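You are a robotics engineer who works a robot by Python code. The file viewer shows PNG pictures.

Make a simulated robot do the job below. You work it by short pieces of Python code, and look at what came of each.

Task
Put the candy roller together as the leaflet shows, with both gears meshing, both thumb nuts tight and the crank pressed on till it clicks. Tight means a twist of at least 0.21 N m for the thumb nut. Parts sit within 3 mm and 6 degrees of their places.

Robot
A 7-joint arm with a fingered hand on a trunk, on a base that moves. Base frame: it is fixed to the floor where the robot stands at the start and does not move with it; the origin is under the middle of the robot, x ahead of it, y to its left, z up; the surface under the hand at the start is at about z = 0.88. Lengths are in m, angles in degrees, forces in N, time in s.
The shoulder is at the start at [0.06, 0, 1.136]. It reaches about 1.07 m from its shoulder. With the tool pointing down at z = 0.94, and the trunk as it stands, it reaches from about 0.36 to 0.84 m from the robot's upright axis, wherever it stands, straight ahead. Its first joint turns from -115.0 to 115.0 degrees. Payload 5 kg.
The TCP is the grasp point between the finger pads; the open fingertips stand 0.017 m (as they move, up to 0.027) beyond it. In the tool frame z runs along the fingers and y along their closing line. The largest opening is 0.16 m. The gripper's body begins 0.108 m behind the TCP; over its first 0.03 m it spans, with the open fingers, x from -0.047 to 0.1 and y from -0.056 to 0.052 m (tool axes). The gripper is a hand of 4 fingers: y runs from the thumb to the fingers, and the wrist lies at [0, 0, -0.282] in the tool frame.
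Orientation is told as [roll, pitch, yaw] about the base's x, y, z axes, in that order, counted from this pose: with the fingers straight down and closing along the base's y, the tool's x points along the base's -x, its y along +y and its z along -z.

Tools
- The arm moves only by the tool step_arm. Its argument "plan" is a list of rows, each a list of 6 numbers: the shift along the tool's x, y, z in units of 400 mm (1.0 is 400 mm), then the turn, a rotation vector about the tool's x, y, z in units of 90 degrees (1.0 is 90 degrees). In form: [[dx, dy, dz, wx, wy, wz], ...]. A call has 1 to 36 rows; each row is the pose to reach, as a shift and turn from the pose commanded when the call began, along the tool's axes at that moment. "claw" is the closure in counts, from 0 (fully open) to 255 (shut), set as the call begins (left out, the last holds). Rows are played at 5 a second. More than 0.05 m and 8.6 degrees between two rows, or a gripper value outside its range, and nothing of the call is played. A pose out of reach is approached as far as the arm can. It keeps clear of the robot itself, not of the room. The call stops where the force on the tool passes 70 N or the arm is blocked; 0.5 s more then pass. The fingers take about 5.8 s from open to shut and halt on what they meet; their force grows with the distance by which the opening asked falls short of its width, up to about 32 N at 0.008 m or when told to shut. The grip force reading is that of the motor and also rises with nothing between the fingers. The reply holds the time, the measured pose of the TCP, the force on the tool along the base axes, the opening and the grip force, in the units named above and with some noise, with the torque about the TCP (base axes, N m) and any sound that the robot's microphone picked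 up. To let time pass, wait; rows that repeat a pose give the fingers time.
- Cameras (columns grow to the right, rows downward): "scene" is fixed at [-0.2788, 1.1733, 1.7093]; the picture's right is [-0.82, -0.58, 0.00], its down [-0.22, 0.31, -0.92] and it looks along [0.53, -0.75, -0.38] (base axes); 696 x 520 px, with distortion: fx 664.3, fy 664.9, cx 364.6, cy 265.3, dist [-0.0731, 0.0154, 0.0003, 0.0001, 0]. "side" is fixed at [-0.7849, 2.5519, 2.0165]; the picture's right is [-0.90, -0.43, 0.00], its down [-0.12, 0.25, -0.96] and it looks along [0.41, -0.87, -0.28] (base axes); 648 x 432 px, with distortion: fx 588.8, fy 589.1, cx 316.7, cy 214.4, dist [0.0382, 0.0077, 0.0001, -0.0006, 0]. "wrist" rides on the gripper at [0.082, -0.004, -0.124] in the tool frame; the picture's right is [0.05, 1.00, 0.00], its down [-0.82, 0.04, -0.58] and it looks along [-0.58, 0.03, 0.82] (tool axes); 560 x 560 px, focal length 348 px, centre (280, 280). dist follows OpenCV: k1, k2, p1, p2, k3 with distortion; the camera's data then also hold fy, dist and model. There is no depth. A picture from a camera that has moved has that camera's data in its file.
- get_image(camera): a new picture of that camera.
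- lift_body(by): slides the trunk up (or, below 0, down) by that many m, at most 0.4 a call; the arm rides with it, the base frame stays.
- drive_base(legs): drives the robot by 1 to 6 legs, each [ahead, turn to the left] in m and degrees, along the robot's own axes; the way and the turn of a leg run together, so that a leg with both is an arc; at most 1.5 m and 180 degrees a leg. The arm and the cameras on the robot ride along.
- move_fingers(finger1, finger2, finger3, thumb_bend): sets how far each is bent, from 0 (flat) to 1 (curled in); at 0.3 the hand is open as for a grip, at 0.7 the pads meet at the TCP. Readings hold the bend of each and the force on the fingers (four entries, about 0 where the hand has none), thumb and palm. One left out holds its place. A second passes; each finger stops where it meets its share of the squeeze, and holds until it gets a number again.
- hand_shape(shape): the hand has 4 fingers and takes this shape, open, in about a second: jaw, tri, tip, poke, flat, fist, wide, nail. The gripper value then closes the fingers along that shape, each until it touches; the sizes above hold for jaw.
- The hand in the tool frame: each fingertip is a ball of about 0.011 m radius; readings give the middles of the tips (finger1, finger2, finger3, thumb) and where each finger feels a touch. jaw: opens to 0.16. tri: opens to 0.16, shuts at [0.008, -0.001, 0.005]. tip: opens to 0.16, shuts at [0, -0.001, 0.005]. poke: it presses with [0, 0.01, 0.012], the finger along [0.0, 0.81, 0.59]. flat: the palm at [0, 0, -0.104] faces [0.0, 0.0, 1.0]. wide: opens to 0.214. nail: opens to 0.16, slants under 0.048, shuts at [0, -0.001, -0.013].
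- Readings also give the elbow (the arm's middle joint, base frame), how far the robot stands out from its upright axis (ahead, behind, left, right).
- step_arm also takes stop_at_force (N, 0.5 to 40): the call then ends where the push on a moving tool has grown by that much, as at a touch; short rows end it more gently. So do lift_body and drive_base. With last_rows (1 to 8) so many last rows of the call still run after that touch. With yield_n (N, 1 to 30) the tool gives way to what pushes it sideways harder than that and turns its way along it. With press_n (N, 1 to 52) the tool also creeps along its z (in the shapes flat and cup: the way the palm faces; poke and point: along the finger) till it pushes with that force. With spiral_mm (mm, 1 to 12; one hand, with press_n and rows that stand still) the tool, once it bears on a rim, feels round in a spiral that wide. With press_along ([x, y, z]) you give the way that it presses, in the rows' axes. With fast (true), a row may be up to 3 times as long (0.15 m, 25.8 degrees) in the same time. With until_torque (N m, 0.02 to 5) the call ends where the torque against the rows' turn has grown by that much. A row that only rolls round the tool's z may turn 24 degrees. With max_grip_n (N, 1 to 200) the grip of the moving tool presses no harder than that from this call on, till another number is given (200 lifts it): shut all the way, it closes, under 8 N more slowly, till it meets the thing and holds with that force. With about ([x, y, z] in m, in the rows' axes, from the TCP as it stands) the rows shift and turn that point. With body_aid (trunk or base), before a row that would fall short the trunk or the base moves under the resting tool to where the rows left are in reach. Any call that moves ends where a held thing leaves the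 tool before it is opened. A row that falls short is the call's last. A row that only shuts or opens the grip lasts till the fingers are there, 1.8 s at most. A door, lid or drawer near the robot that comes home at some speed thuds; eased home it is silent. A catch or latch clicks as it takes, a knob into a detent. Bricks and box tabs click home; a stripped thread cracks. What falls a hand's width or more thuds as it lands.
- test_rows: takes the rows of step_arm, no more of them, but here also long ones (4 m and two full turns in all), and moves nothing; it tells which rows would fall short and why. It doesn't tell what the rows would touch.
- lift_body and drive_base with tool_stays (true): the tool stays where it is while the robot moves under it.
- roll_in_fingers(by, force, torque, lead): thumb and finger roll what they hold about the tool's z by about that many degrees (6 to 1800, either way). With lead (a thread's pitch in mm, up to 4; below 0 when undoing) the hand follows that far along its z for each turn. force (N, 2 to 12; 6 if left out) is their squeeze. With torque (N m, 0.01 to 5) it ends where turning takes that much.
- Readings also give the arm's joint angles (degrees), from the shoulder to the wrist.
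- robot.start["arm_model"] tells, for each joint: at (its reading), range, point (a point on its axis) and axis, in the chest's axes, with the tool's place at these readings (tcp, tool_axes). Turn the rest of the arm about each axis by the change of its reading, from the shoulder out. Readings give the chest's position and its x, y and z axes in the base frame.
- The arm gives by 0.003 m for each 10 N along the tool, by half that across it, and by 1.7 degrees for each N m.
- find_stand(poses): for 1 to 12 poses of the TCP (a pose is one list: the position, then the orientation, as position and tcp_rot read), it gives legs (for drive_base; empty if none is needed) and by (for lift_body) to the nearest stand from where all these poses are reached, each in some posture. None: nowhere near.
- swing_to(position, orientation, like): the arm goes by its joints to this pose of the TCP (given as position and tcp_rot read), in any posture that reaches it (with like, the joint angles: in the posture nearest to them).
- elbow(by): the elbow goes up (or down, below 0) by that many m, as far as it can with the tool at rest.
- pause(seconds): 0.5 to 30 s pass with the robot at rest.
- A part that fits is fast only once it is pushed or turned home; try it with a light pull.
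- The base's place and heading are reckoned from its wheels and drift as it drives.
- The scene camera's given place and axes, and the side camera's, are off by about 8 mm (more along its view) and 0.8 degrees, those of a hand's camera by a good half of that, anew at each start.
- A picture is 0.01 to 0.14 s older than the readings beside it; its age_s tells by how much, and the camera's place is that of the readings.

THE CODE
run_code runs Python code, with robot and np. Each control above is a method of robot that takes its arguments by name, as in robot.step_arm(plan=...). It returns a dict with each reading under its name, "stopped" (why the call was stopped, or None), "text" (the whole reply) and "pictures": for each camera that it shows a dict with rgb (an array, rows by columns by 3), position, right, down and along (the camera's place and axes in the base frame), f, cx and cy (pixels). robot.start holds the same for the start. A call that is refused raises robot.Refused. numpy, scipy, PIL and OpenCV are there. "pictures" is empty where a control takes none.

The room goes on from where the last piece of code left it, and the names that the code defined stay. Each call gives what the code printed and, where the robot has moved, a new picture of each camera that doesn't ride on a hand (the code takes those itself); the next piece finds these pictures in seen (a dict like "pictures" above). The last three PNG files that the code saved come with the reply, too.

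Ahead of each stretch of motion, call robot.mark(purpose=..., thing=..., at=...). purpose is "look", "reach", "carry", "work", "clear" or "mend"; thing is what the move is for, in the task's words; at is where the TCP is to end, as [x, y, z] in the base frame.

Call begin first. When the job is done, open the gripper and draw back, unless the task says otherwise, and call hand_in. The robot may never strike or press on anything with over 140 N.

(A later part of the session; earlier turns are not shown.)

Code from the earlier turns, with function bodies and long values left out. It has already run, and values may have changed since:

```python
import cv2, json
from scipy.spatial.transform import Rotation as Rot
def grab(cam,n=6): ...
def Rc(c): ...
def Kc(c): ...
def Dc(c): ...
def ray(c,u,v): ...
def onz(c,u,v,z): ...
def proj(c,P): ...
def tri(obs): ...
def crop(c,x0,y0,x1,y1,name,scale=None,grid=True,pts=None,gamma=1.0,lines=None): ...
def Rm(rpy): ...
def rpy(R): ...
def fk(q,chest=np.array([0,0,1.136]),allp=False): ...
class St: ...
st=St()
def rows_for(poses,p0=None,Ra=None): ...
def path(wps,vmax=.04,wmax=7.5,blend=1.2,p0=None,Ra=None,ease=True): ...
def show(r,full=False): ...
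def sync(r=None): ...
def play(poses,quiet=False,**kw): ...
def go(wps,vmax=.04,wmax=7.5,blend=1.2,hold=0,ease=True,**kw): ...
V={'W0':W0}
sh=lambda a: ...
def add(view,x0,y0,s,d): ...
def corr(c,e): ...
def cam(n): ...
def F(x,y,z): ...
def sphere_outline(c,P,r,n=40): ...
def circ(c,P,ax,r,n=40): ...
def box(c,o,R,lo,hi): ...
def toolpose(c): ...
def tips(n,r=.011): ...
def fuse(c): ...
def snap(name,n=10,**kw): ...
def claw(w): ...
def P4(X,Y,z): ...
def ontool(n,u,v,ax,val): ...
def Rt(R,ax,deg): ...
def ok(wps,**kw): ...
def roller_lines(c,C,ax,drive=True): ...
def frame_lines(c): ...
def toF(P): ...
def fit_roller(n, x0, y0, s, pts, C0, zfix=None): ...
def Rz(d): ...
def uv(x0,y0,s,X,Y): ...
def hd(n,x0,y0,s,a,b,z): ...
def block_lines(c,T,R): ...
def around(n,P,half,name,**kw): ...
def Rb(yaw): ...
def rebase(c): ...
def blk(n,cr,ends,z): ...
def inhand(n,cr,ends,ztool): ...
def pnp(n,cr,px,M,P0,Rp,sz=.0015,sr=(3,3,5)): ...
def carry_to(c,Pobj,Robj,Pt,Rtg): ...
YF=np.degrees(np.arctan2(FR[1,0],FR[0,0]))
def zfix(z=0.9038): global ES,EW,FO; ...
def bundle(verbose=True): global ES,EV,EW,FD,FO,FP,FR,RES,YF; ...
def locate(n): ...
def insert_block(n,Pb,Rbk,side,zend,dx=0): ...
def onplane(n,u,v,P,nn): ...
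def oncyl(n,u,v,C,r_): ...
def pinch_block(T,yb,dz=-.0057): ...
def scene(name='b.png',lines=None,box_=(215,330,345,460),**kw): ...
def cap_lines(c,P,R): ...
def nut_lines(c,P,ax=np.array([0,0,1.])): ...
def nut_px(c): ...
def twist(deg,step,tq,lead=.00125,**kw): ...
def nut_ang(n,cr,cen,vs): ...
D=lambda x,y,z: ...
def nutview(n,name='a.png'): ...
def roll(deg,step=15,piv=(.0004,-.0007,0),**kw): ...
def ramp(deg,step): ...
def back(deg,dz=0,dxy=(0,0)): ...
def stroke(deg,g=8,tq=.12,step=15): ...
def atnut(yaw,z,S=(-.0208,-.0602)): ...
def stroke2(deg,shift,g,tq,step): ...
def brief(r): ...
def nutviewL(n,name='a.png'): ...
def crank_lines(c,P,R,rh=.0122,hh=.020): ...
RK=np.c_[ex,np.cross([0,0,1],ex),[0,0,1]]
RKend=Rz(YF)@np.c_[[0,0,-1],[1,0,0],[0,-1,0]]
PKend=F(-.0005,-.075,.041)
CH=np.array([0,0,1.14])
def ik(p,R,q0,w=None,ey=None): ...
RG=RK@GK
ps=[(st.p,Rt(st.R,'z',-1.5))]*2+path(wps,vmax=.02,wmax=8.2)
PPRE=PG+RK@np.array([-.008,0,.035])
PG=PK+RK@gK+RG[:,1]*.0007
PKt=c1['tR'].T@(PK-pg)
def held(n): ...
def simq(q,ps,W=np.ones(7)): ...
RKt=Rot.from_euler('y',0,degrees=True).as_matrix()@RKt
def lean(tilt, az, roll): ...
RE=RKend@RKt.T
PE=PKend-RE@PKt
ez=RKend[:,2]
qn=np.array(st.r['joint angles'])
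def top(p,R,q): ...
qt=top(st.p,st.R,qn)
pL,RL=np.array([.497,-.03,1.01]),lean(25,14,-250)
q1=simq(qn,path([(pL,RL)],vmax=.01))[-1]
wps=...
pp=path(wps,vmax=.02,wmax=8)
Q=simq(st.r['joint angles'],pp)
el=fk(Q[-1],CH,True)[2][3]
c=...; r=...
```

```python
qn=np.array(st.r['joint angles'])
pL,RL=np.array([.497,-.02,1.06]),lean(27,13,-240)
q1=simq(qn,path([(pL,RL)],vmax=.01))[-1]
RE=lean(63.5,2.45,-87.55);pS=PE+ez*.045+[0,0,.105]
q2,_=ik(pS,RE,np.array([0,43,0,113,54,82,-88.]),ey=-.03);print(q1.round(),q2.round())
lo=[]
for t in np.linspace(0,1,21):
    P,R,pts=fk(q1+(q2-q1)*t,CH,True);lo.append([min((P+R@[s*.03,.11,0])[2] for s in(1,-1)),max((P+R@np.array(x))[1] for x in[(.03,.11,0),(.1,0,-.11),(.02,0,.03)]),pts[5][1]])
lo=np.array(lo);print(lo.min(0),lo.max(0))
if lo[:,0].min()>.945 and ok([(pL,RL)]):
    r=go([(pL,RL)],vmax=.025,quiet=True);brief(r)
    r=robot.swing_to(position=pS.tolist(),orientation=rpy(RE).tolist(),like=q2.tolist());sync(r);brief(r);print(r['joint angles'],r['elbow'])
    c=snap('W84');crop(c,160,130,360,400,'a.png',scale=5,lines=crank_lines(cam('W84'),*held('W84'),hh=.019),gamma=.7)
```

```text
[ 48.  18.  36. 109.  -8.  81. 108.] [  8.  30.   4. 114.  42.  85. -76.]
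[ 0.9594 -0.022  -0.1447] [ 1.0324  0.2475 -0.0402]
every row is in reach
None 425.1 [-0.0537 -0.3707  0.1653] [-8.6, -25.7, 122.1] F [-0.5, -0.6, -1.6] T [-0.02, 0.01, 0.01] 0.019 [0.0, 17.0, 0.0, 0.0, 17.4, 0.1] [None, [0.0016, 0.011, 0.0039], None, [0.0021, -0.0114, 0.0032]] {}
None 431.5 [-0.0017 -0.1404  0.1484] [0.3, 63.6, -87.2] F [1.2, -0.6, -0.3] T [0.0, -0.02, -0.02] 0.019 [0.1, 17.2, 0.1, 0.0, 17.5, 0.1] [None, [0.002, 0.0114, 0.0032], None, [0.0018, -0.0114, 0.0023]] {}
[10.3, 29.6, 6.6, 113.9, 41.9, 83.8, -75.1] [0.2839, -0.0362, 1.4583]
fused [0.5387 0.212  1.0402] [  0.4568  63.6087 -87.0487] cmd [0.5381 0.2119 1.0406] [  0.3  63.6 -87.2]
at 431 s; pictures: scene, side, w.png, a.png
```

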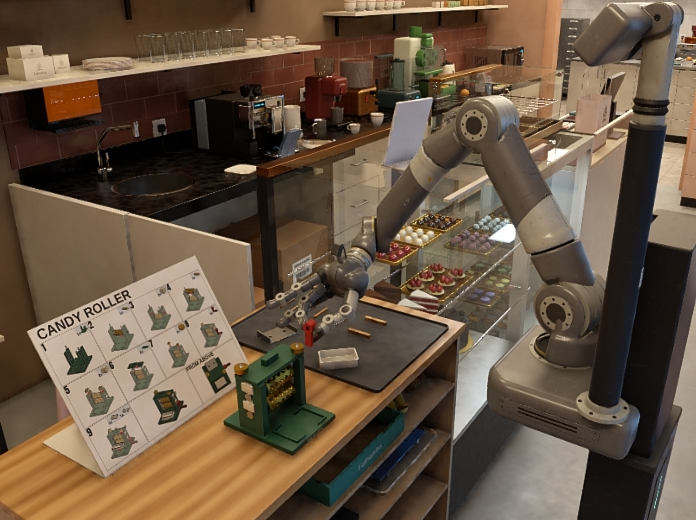

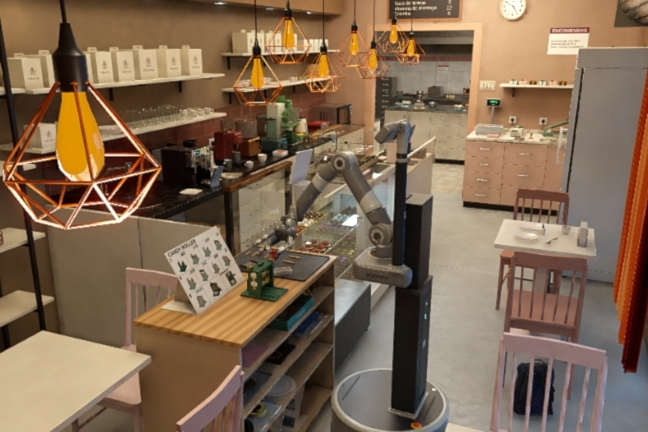

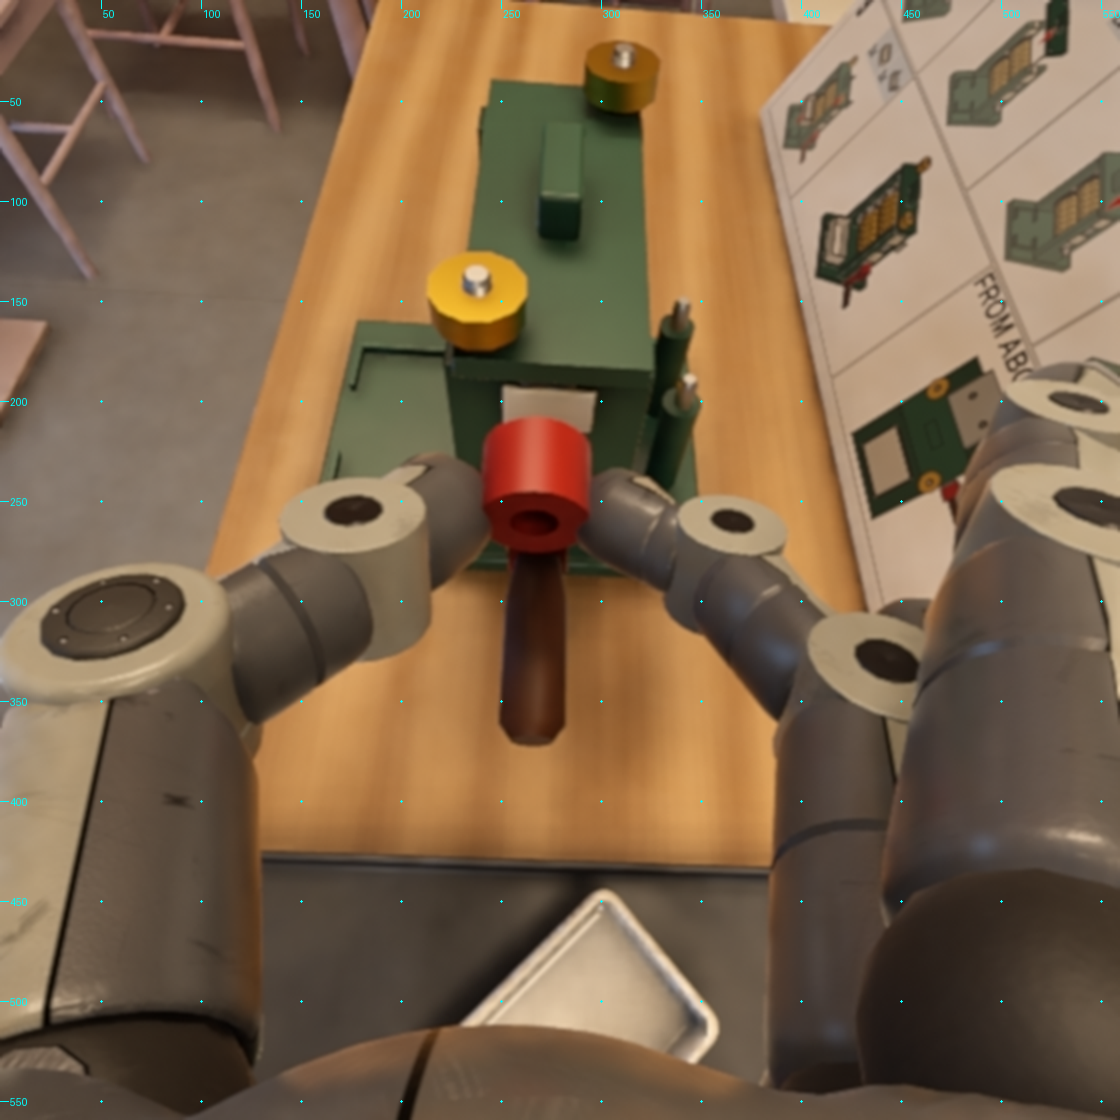

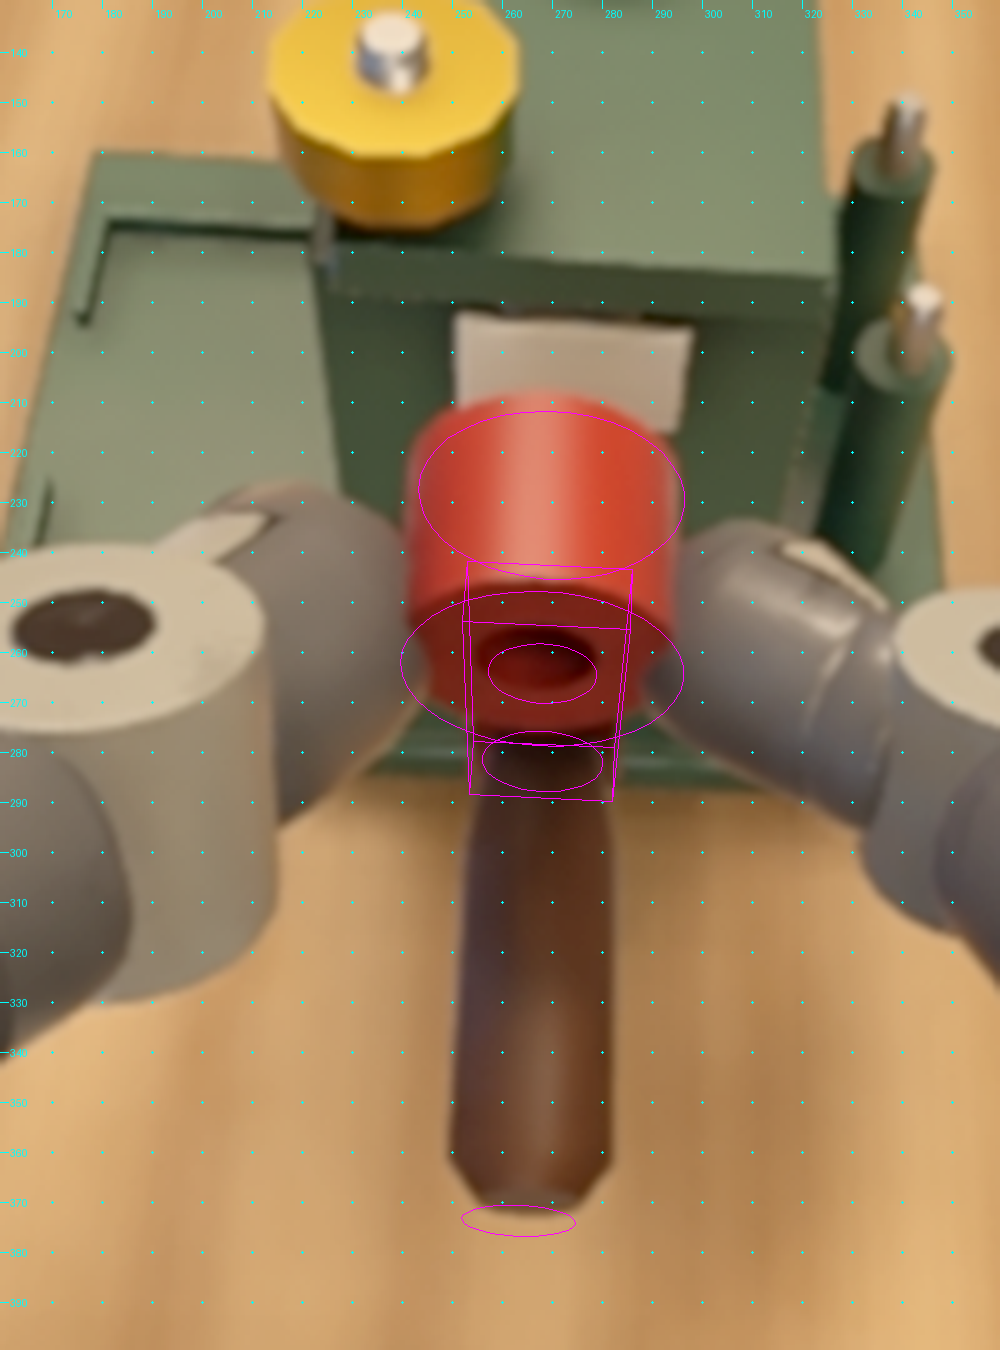

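```python
def red(c):
    a=(c['rgb']/255.)**2.2;return a[...,0]-1.15*a[...,1]
def edges(c,y0,y1,x0=232,x1=304):
    p=red(c)[y0:y1,x0:x1].mean(0);from scipy.interpolate import CubicSpline
    xs=np.linspace(0,len(p)-1,2000);d=CubicSpline(np.arange(len(p)),np.sqrt(np.clip(p,0,None)+.01))(xs,1)
    L=xs[:500][np.argmax(d[:500])];Rr=xs[1500:][np.argmin(d[1500:])];return round(x0+L,2),round(x0+Rr,2),round(Rr-L,2)
for n in['W81','W82','W83']:
    dy=0 if n=='W81' else -3
    print(n,[edges(V[n],y+dy,y+dy+4) for y in(224,228,232,236)])
def regis(a,b,bx):
    x0,y0,x1,y1=bx;f=lambda c:cv2.resize((c['rgb'][y0:y1,x0:x1,0].astype(np.float32)-c['rgb'][y0:y1,x0:x1,1])/(c['rgb'][y0:y1,x0:x1,0].astype(np.float32)+20),None,fx=4,fy=4,interpolation=cv2.INTER_CUBIC)
    W=np.array([[1,0,0],[0,1,-12]],np.float32);cc,W=cv2.findTransformECC(f(V[a]),f(V[b]),W,cv2.MOTION_AFFINE,(3,300,1e-7));return cc,W
print(regis('W81','W82',(232,198,304,244)),regis('W81','W83',(232,198,304,244)))
PKt0,RKt0=PKt.copy(),RKt.copy()
def sethold(dx,dz,phi,dy=0,psi=0):
    global PKt,RKt
    top_=PKt0+RKt0@np.array([dx,dy,.019+dz]);RKt=RKt0@Rot.from_euler('yz',[phi,psi],degrees=True).as_matrix();PKt=top_-RKt[:,2]*.019
sethold(-.0015,-.0006,1.2,-.0004,1.5)
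crop(V['W84'],200,190,340,390,'a.png',scale=6,lines=crank_lines(cam('W84'),*held('W84'),hh=.019),gamma=.6)
c=V['W84']
s=scene('c.png',box_=(280,295,350,355),lines=lambda s:crank_lines(s,*held('W84'),hh=.019)[:1]+crank_lines(s,*held('W84'),hh=.019)[3:]+[circ(s,held('W84')[0],held('W84')[1][:,2],.0047)]+[sphere_outline(s,c['tp']+c['tR']@np.array(t),.011) for t in c['r']['fingertips']]+[circ(s,F(-FD['sx'],-FD['sy'],.1395),[0,0,1],.0138)])
```

```text
W81 [(np.float64(246.56), np.float64(295.29), np.float64(48.73)), (np.float64(245.99), np.float64(295.93), np.float64(49.94)), (np.float64(247.56), np.float64(296.0), np.float64(48.45)), (np.float64(247.34), np.float64(295.75), np.float64(48.41))]
W82 [(np.float64(240.7), np.float64(294.97), np.float64(54.27)), (np.float64(240.63), np.float64(295.33), np.float64(54.7)), (np.float64(240.28), np.float64(295.4), np.float64(55.12)), (np.float64(243.61), np.float64(295.43), np.float64(51.82))]
W83 [(np.float64(240.88), np.float64(295.12), np.float64(54.24)), (np.float64(241.02), np.float64(295.51), np.float64(54.48)), (np.float64(240.63), np.float64(295.47), np.float64(54.84)), (np.float64(240.06), np.float64(295.47), np.float64(55.41))]
(0.9990602713443925, array([[ 1.0237, -0.0012, -6.9086],
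       [ 0.0115,  0.9115, -7.8685]], dtype=float32)) (0.9990412670777629, array([[ 1.0216,  0.0024, -7.0032],
       [ 0.0074,  0.9135, -7.6385]], dtype=float32))
at 431 s; pictures: a.png, c.png
```

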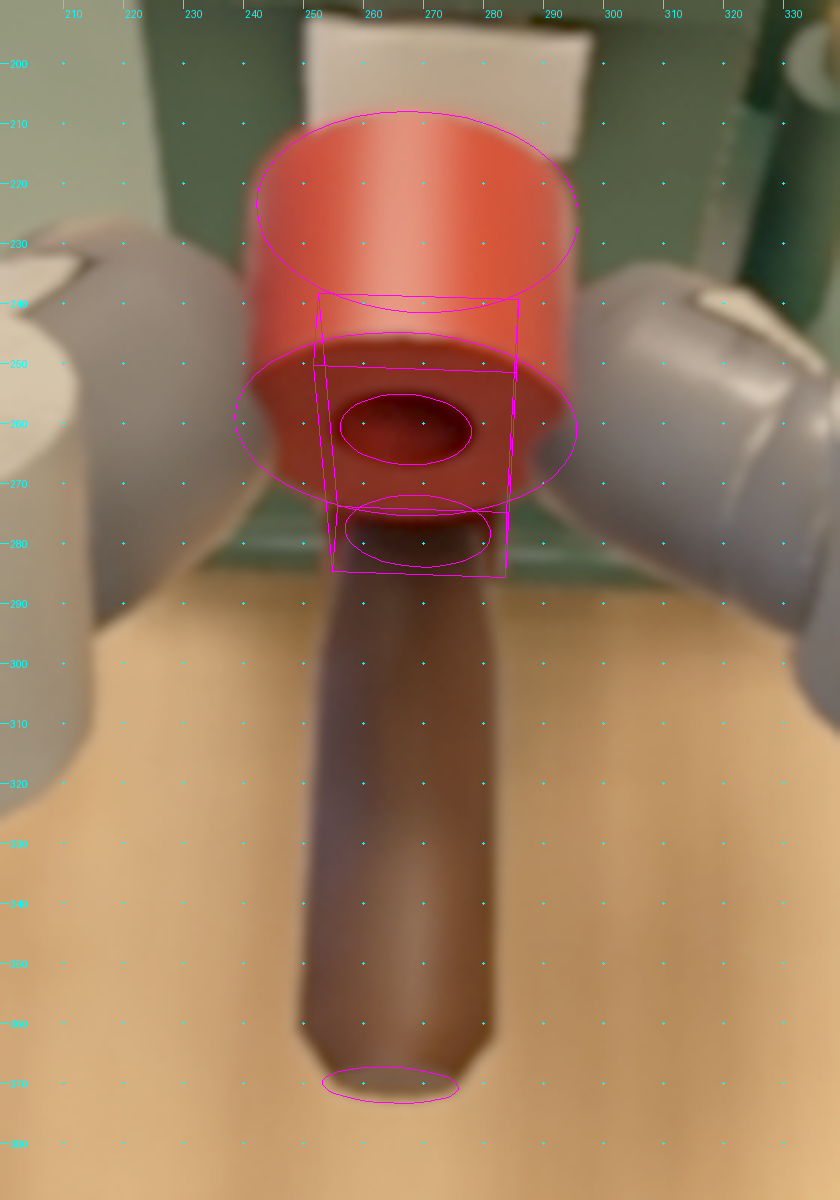

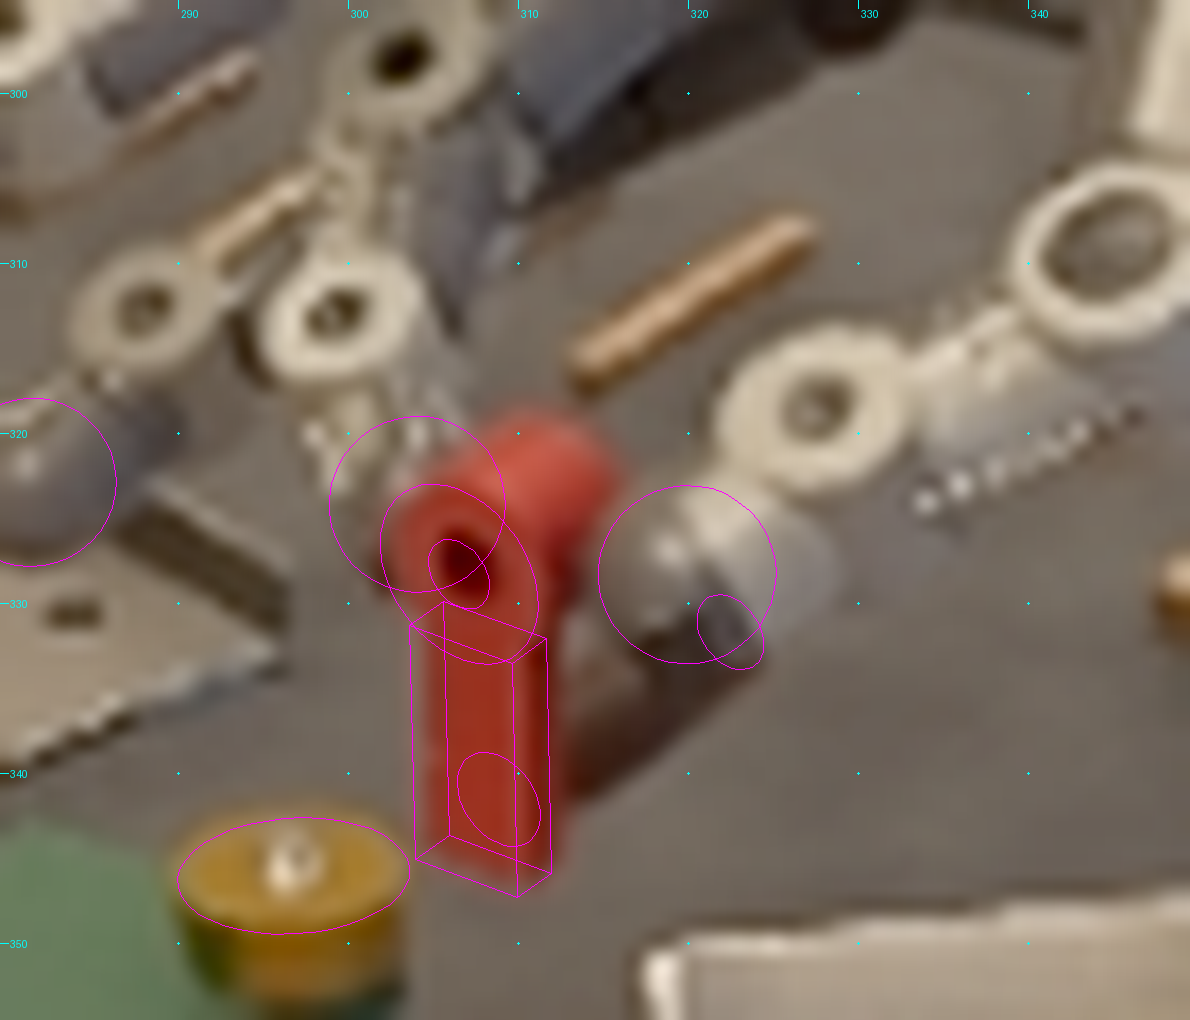

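```python
sethold(-.0022,-.0001,.8,-.0005,1.0);rebase(V['W84'])
PKend=F(-.0005,-.075,.0412)
RE=RKend@RKt.T;PE=PKend-RE@PKt;print(rpy(RE))
wps=[(PE+ez*.034+[0,0,.012],RE),(PE+ez*.028,RE)]
if ok(wps):
    r=go(wps,vmax=.016,quiet=True);brief(r);print(r['joint angles'],r['elbow'])
def crankview(n):
    c=snap(n);k=cam(n);P,R=held(n);print('hub face in frame',toF(P),'rot err',Rot.from_matrix(RKend.T@R).as_rotvec(degrees=True))
    pin=[circ(k,F(-.0005,y,.0412),ez,r_) for y,r_ in[(-.075,.0075),(-.075,.0042),(-.0915,.003)]]
    crop(c,200,130,340,330,'a.png',scale=6,lines=crank_lines(k,P,R,hh=.019)[:3]+pin,gamma=.7);crop(c,0,0,560,560,'w.png',scale=2,lines=frame_lines(k))
    scene('c.png',box_=(270,345,360,420),lines=lambda s:crank_lines(s,P,R,hh=.019)[:5]+frame_lines(s));return c
c=crankview('W85')
```

```text
[ -3.0789  65.15   -90.2952]
every row is in reach
None 433.5 [-0.0018 -0.1247  0.0401] [-3.0, 65.1, -90.5] F [0.5, -0.2, -1.2] T [0.0, -0.01, -0.02] 0.019 [0.1, 17.2, 0.0, 0.1, 17.6, 0.1] [None, [0.002, 0.0109, 0.0048], None, [0.0022, -0.0116, 0.0029]] {}
[9.0, 43.5, 6.9, 112.5, 48.6, 78.0, -83.6] [0.3533, -0.0433, 1.3931]
fused [0.5381 0.2279 0.9327] [ -2.932   65.0284 -90.3565] cmd [0.5386 0.2287 0.9328] [ -3.0789  65.15   -90.2952]
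hub face in frame [-0.001  -0.1037  0.041 ] rot err [ 0.1945 -0.1244  0.0559]
at 434 s; pictures: scene, side, a.png, w.png, c.png
```

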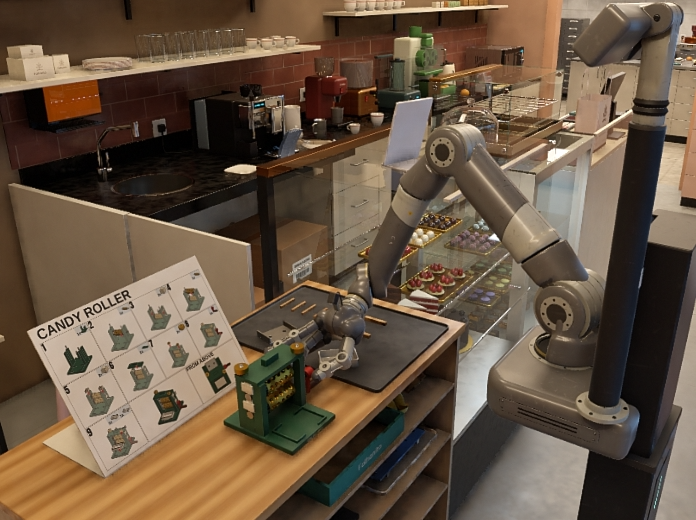

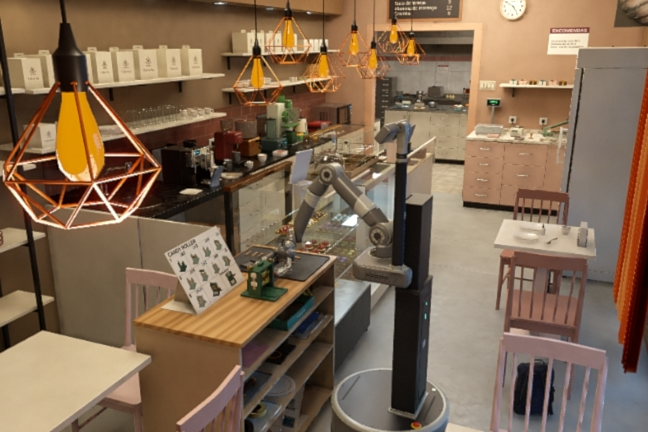

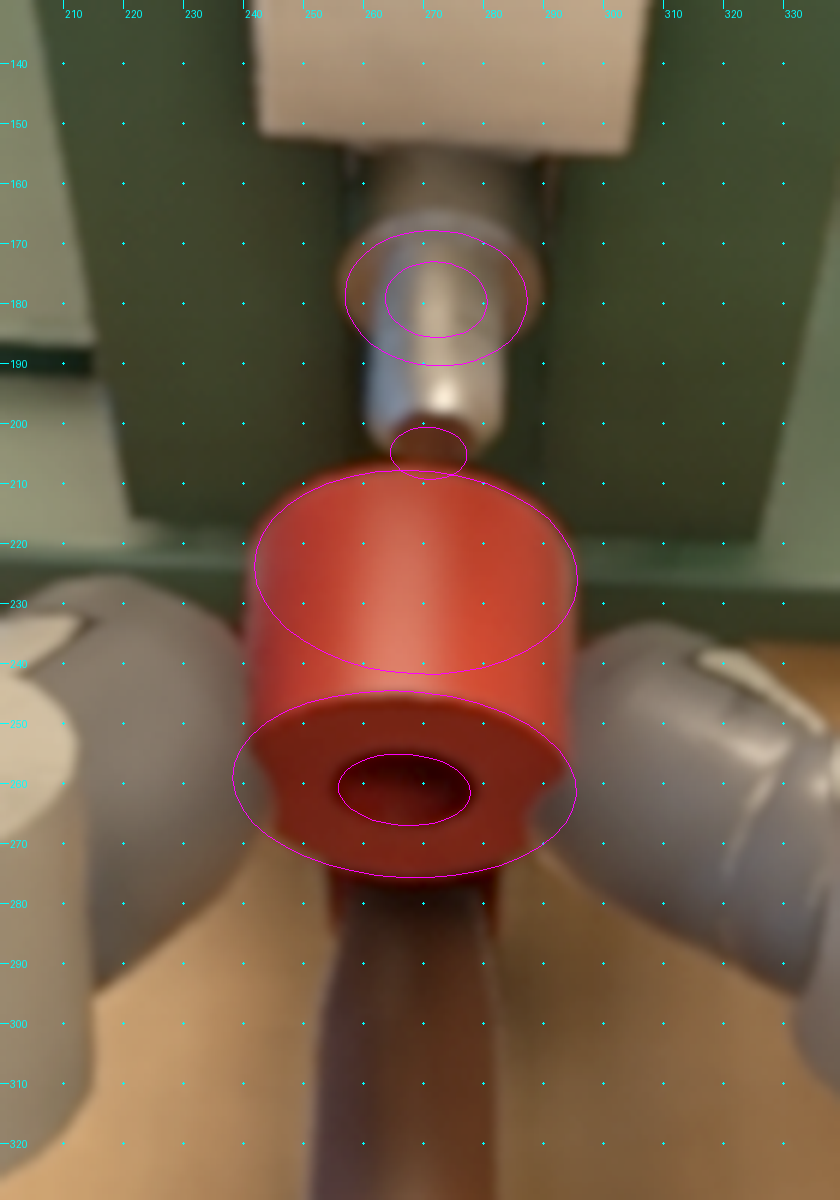

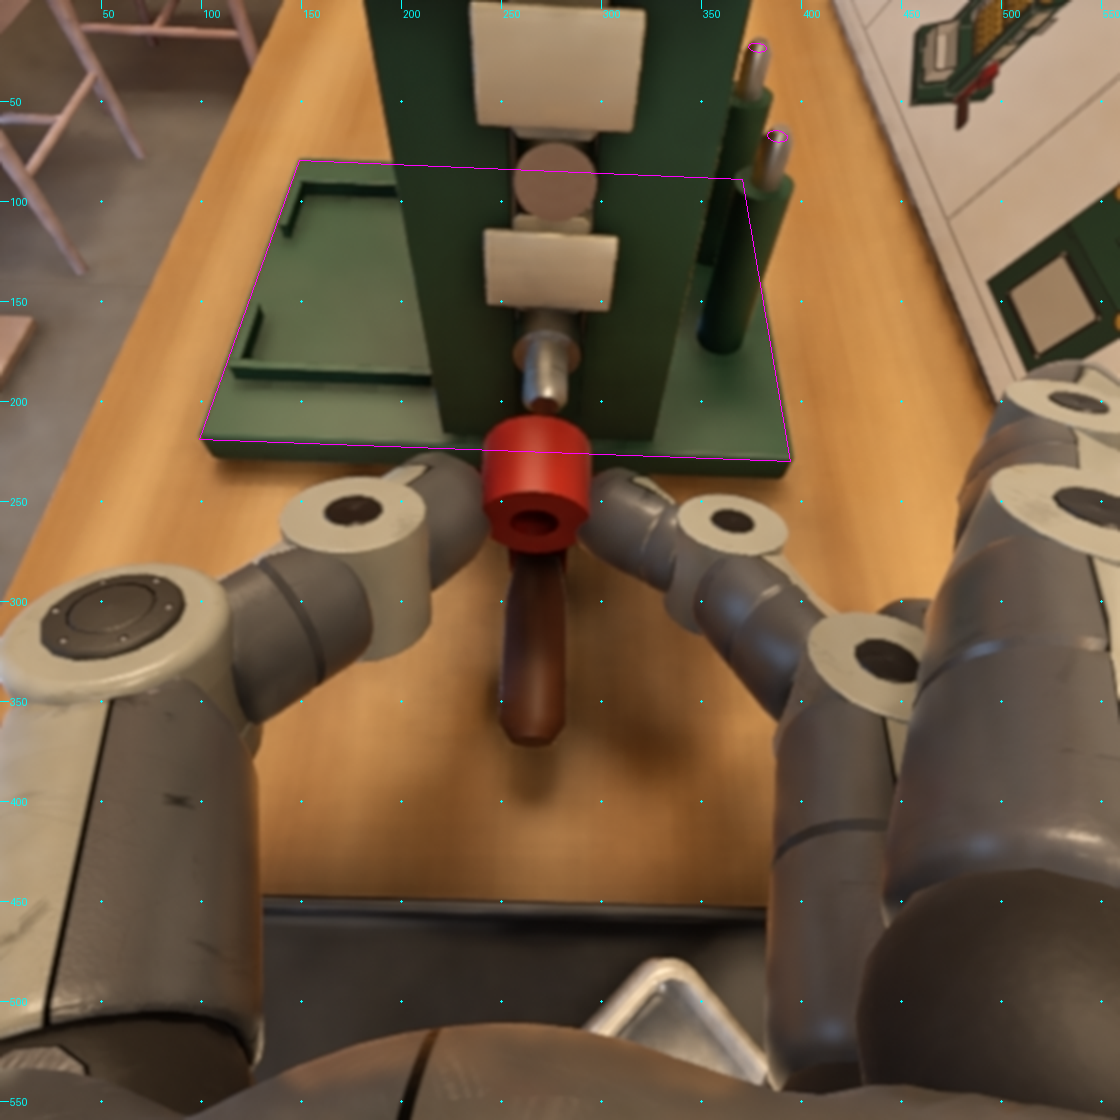

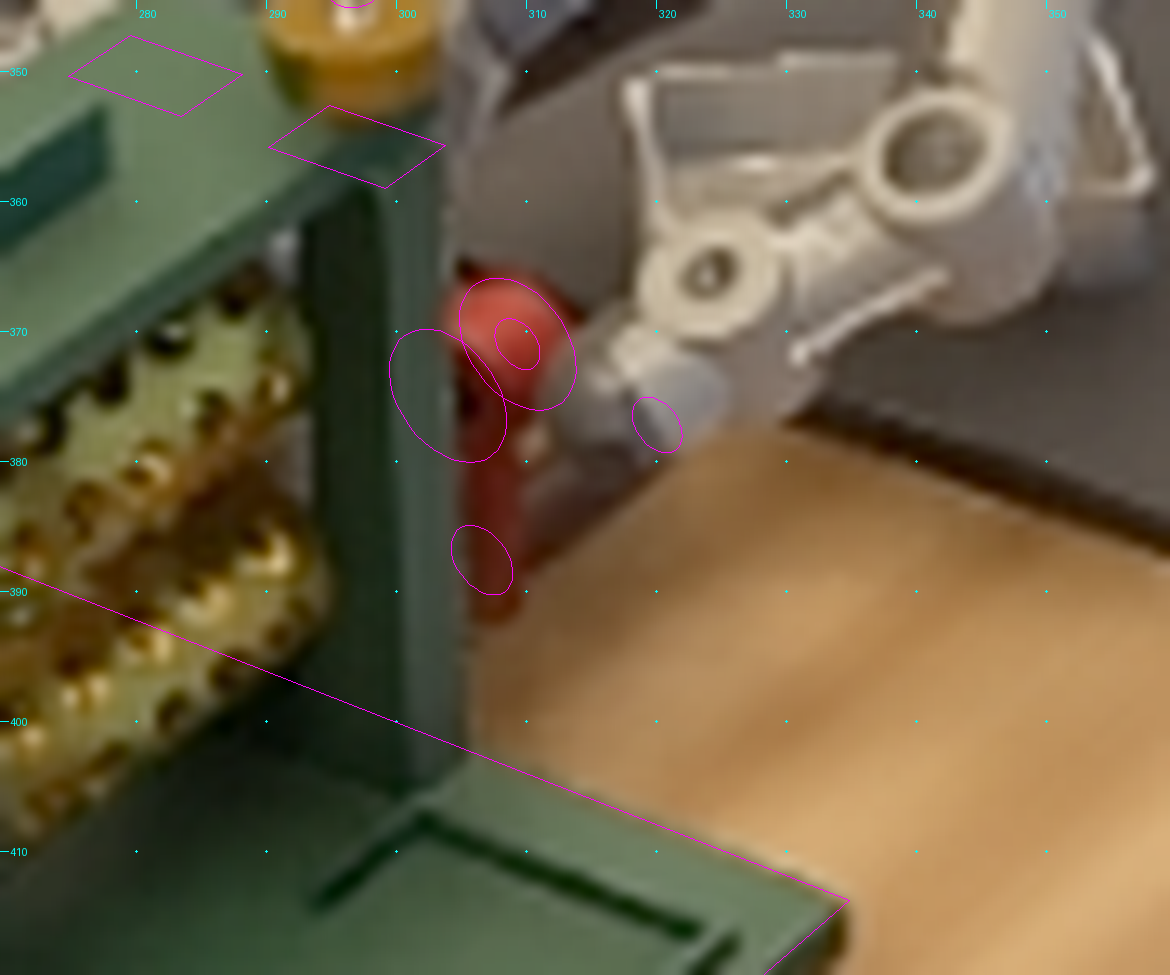

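```python
k=cam('W85')
def posts_lines(k): return box(k,FO,Rz(YF),(-FD['b'],-FD['d'],0),(FD['b'],-FD['c'],FD['h']))+[circ(k,F(0,-.0745,.042),ez,.0082),circ(k,F(0,-.0915,.042),ez,.0033),circ(k,F(0,-.0725,.0812),ez,.0082)]
crop(V['W80'],110,350,260,510,'b.png',scale=7,gamma=.7,lines=posts_lines(cam('W80'))+frame_lines(cam('W80')))
crop(V['W85'],180,60,400,250,'a.png',scale=5,gamma=.7,lines=posts_lines(k)+frame_lines(k))
crop(V['W81'],110,370,260,530,'c.png',scale=7,gamma=.7,lines=posts_lines(cam('W81'))+frame_lines(cam('W81')))
P,e=tri([(k,*uv(200,130,6,437,441)),(cam('W80'),*uv(110,350,7,362,362))]);print(toF(P),e)
P,e=tri([(k,*uv(200,130,6,440,285)),(cam('W80'),*uv(110,350,7,367,353))]);print(toF(P),e)
```

```text
[-0.0005 -0.0954  0.0472] [array([-1.6, -0.3]), array([-0.7, -0.1])]
[-0.0004 -0.0739  0.0419] [array([-0.3, -0. ]), array([-0.1, -0. ])]
at 434 s; pictures: b.png, a.png, c.png
```

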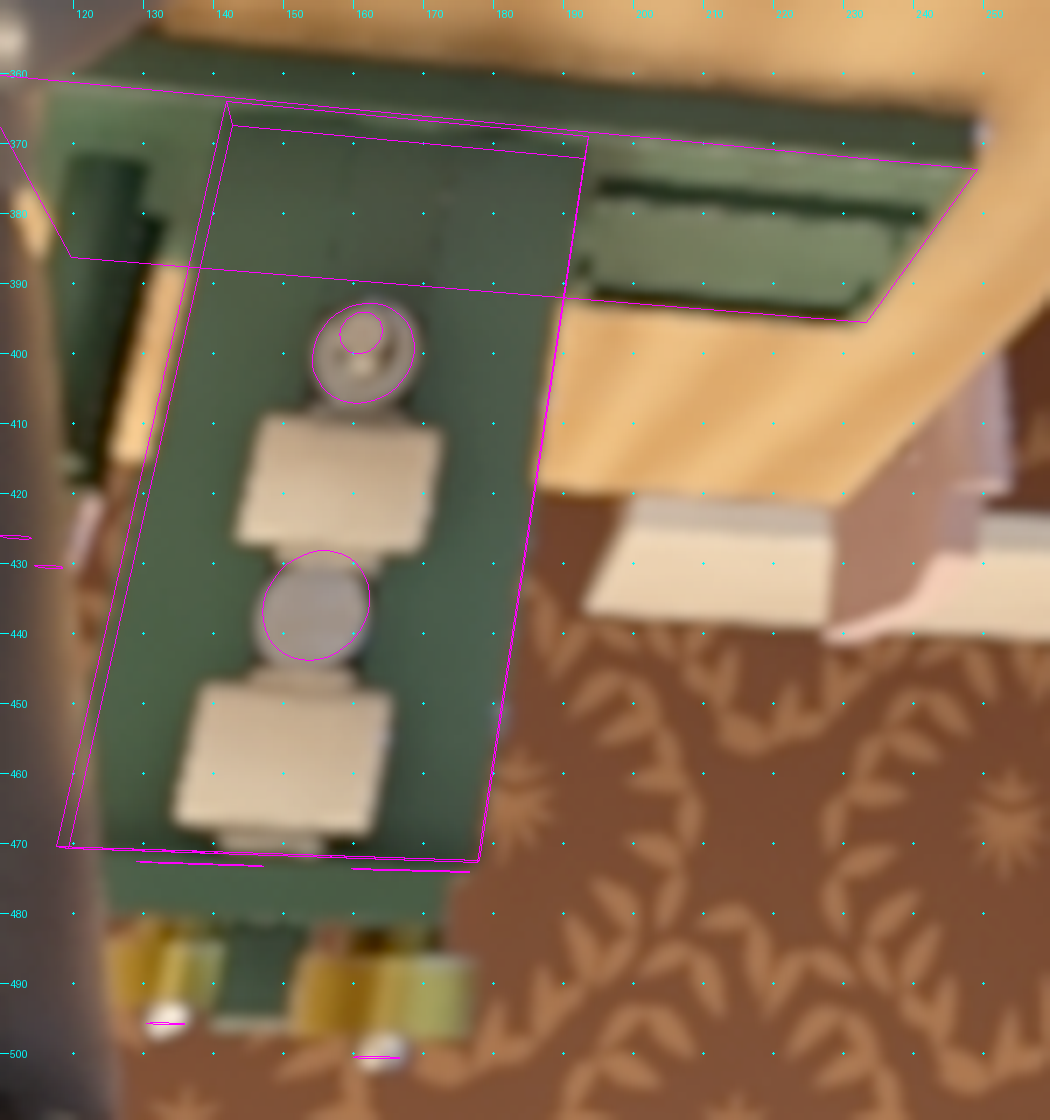

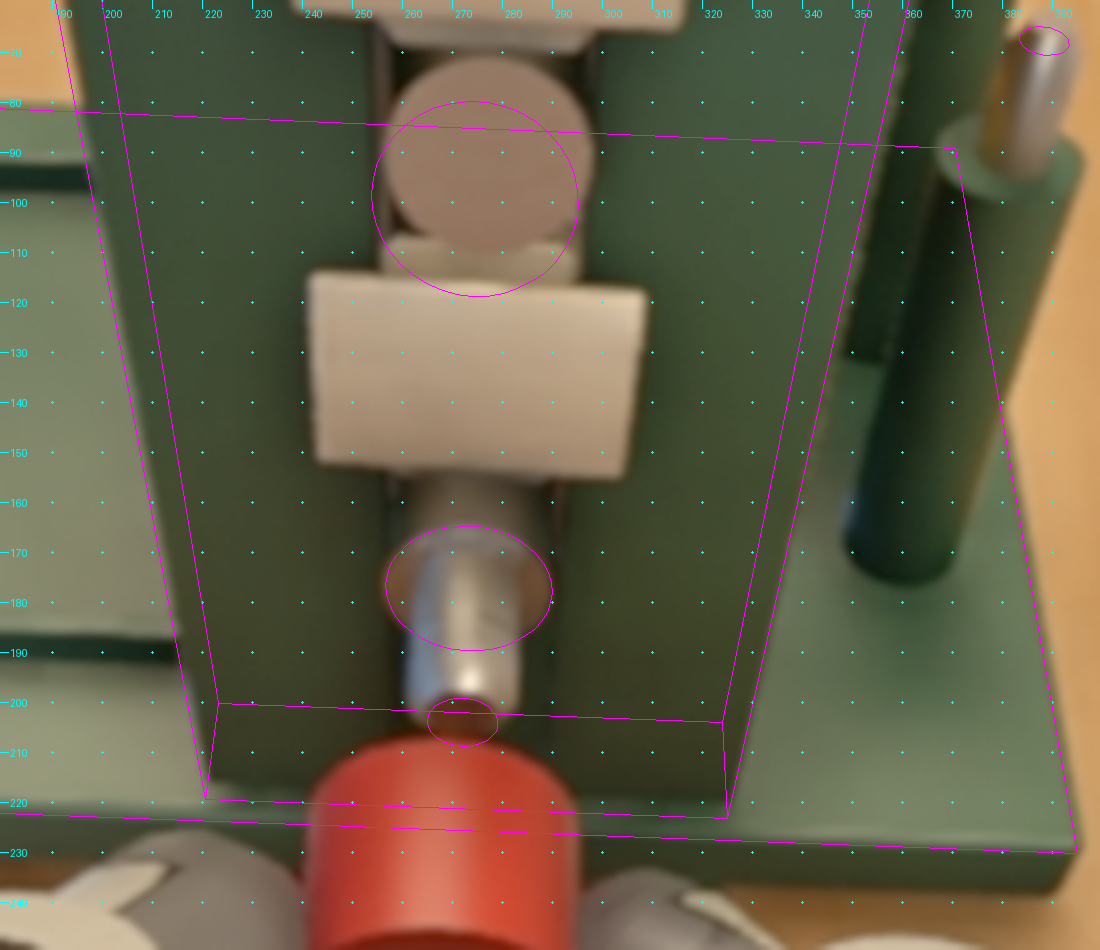

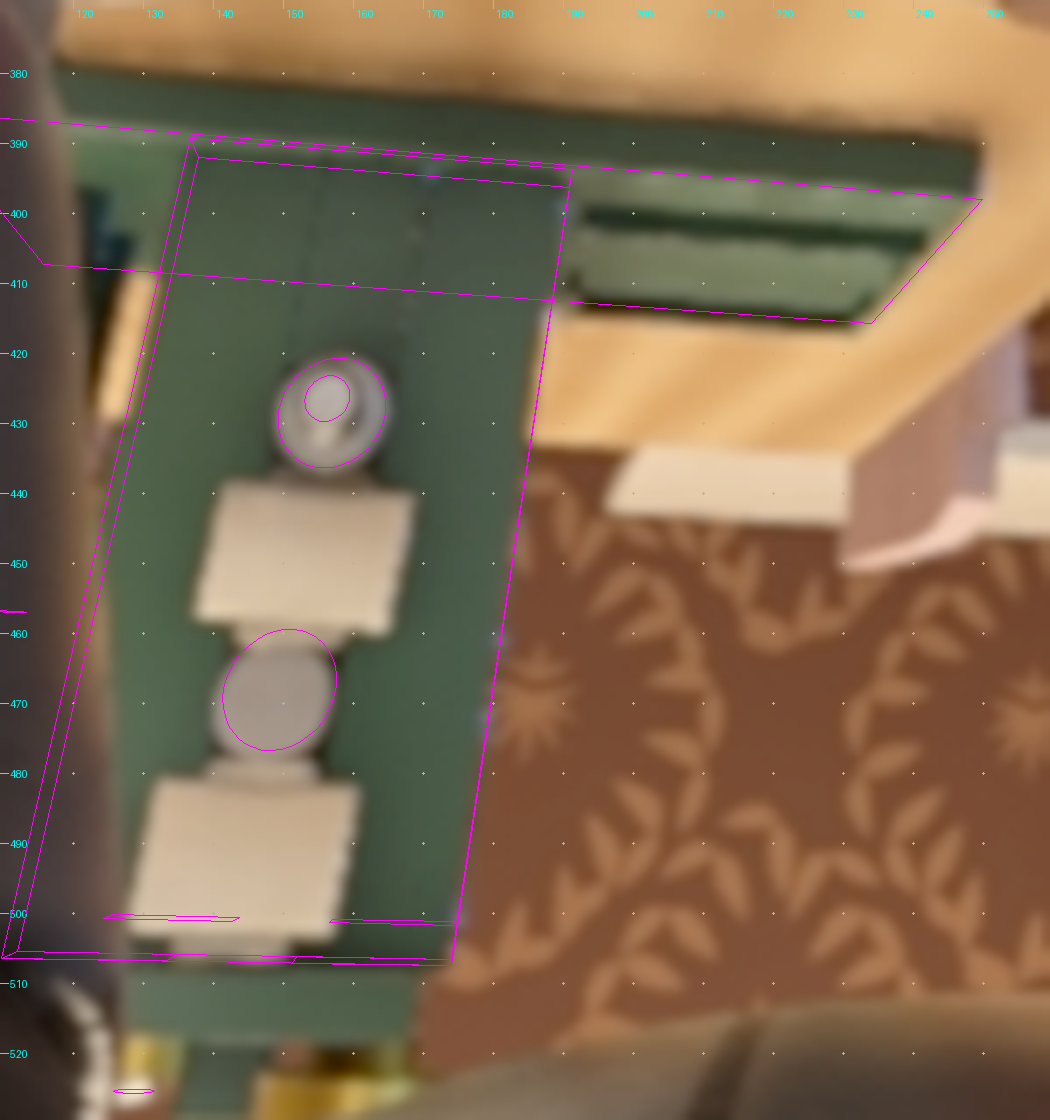

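```python
rebase(V['W85']);p1=st.p.copy()
robot.mark(purpose='carry',thing='crank',at=(p1+D(1.2,29,.8)).tolist())
r=go([(p1+D(1.2,7,.8),st.R),(p1+D(1.2,30,.8),st.R)],vmax=.0025,blend=.5,stop_at_force=3,quiet=True);brief(r)
c=crankview('W86')
```

```text
stopped in row 14: the force on the tool changed by as much as was asked; the commanded pose now lies on the row's line, as far along as the tool got 436.9 [ 0.     -0.0962  0.0412] [-2.8, 65.0, -90.4] F [-1.5, -1.3, 0.8] T [-0.03, -0.02, -0.03] 0.019 [0.1, 16.7, 0.1, 0.1, 17.9, 0.0] [None, [0.0022, 0.0109, 0.0042], None, [0.002, -0.0123, 0.0031]] {}
fused [0.5386 0.2557 0.9335] [ -2.7727  64.961  -90.3668] cmd [0.5379 0.2561 0.9334] [ -2.8  65.  -90.4]
hub face in frame [ 0.0008 -0.0761  0.0418] rot err [ 0.3492 -0.195   0.1198]
at 437 s; pictures: scene, side, a.png, w.png, c.png
```

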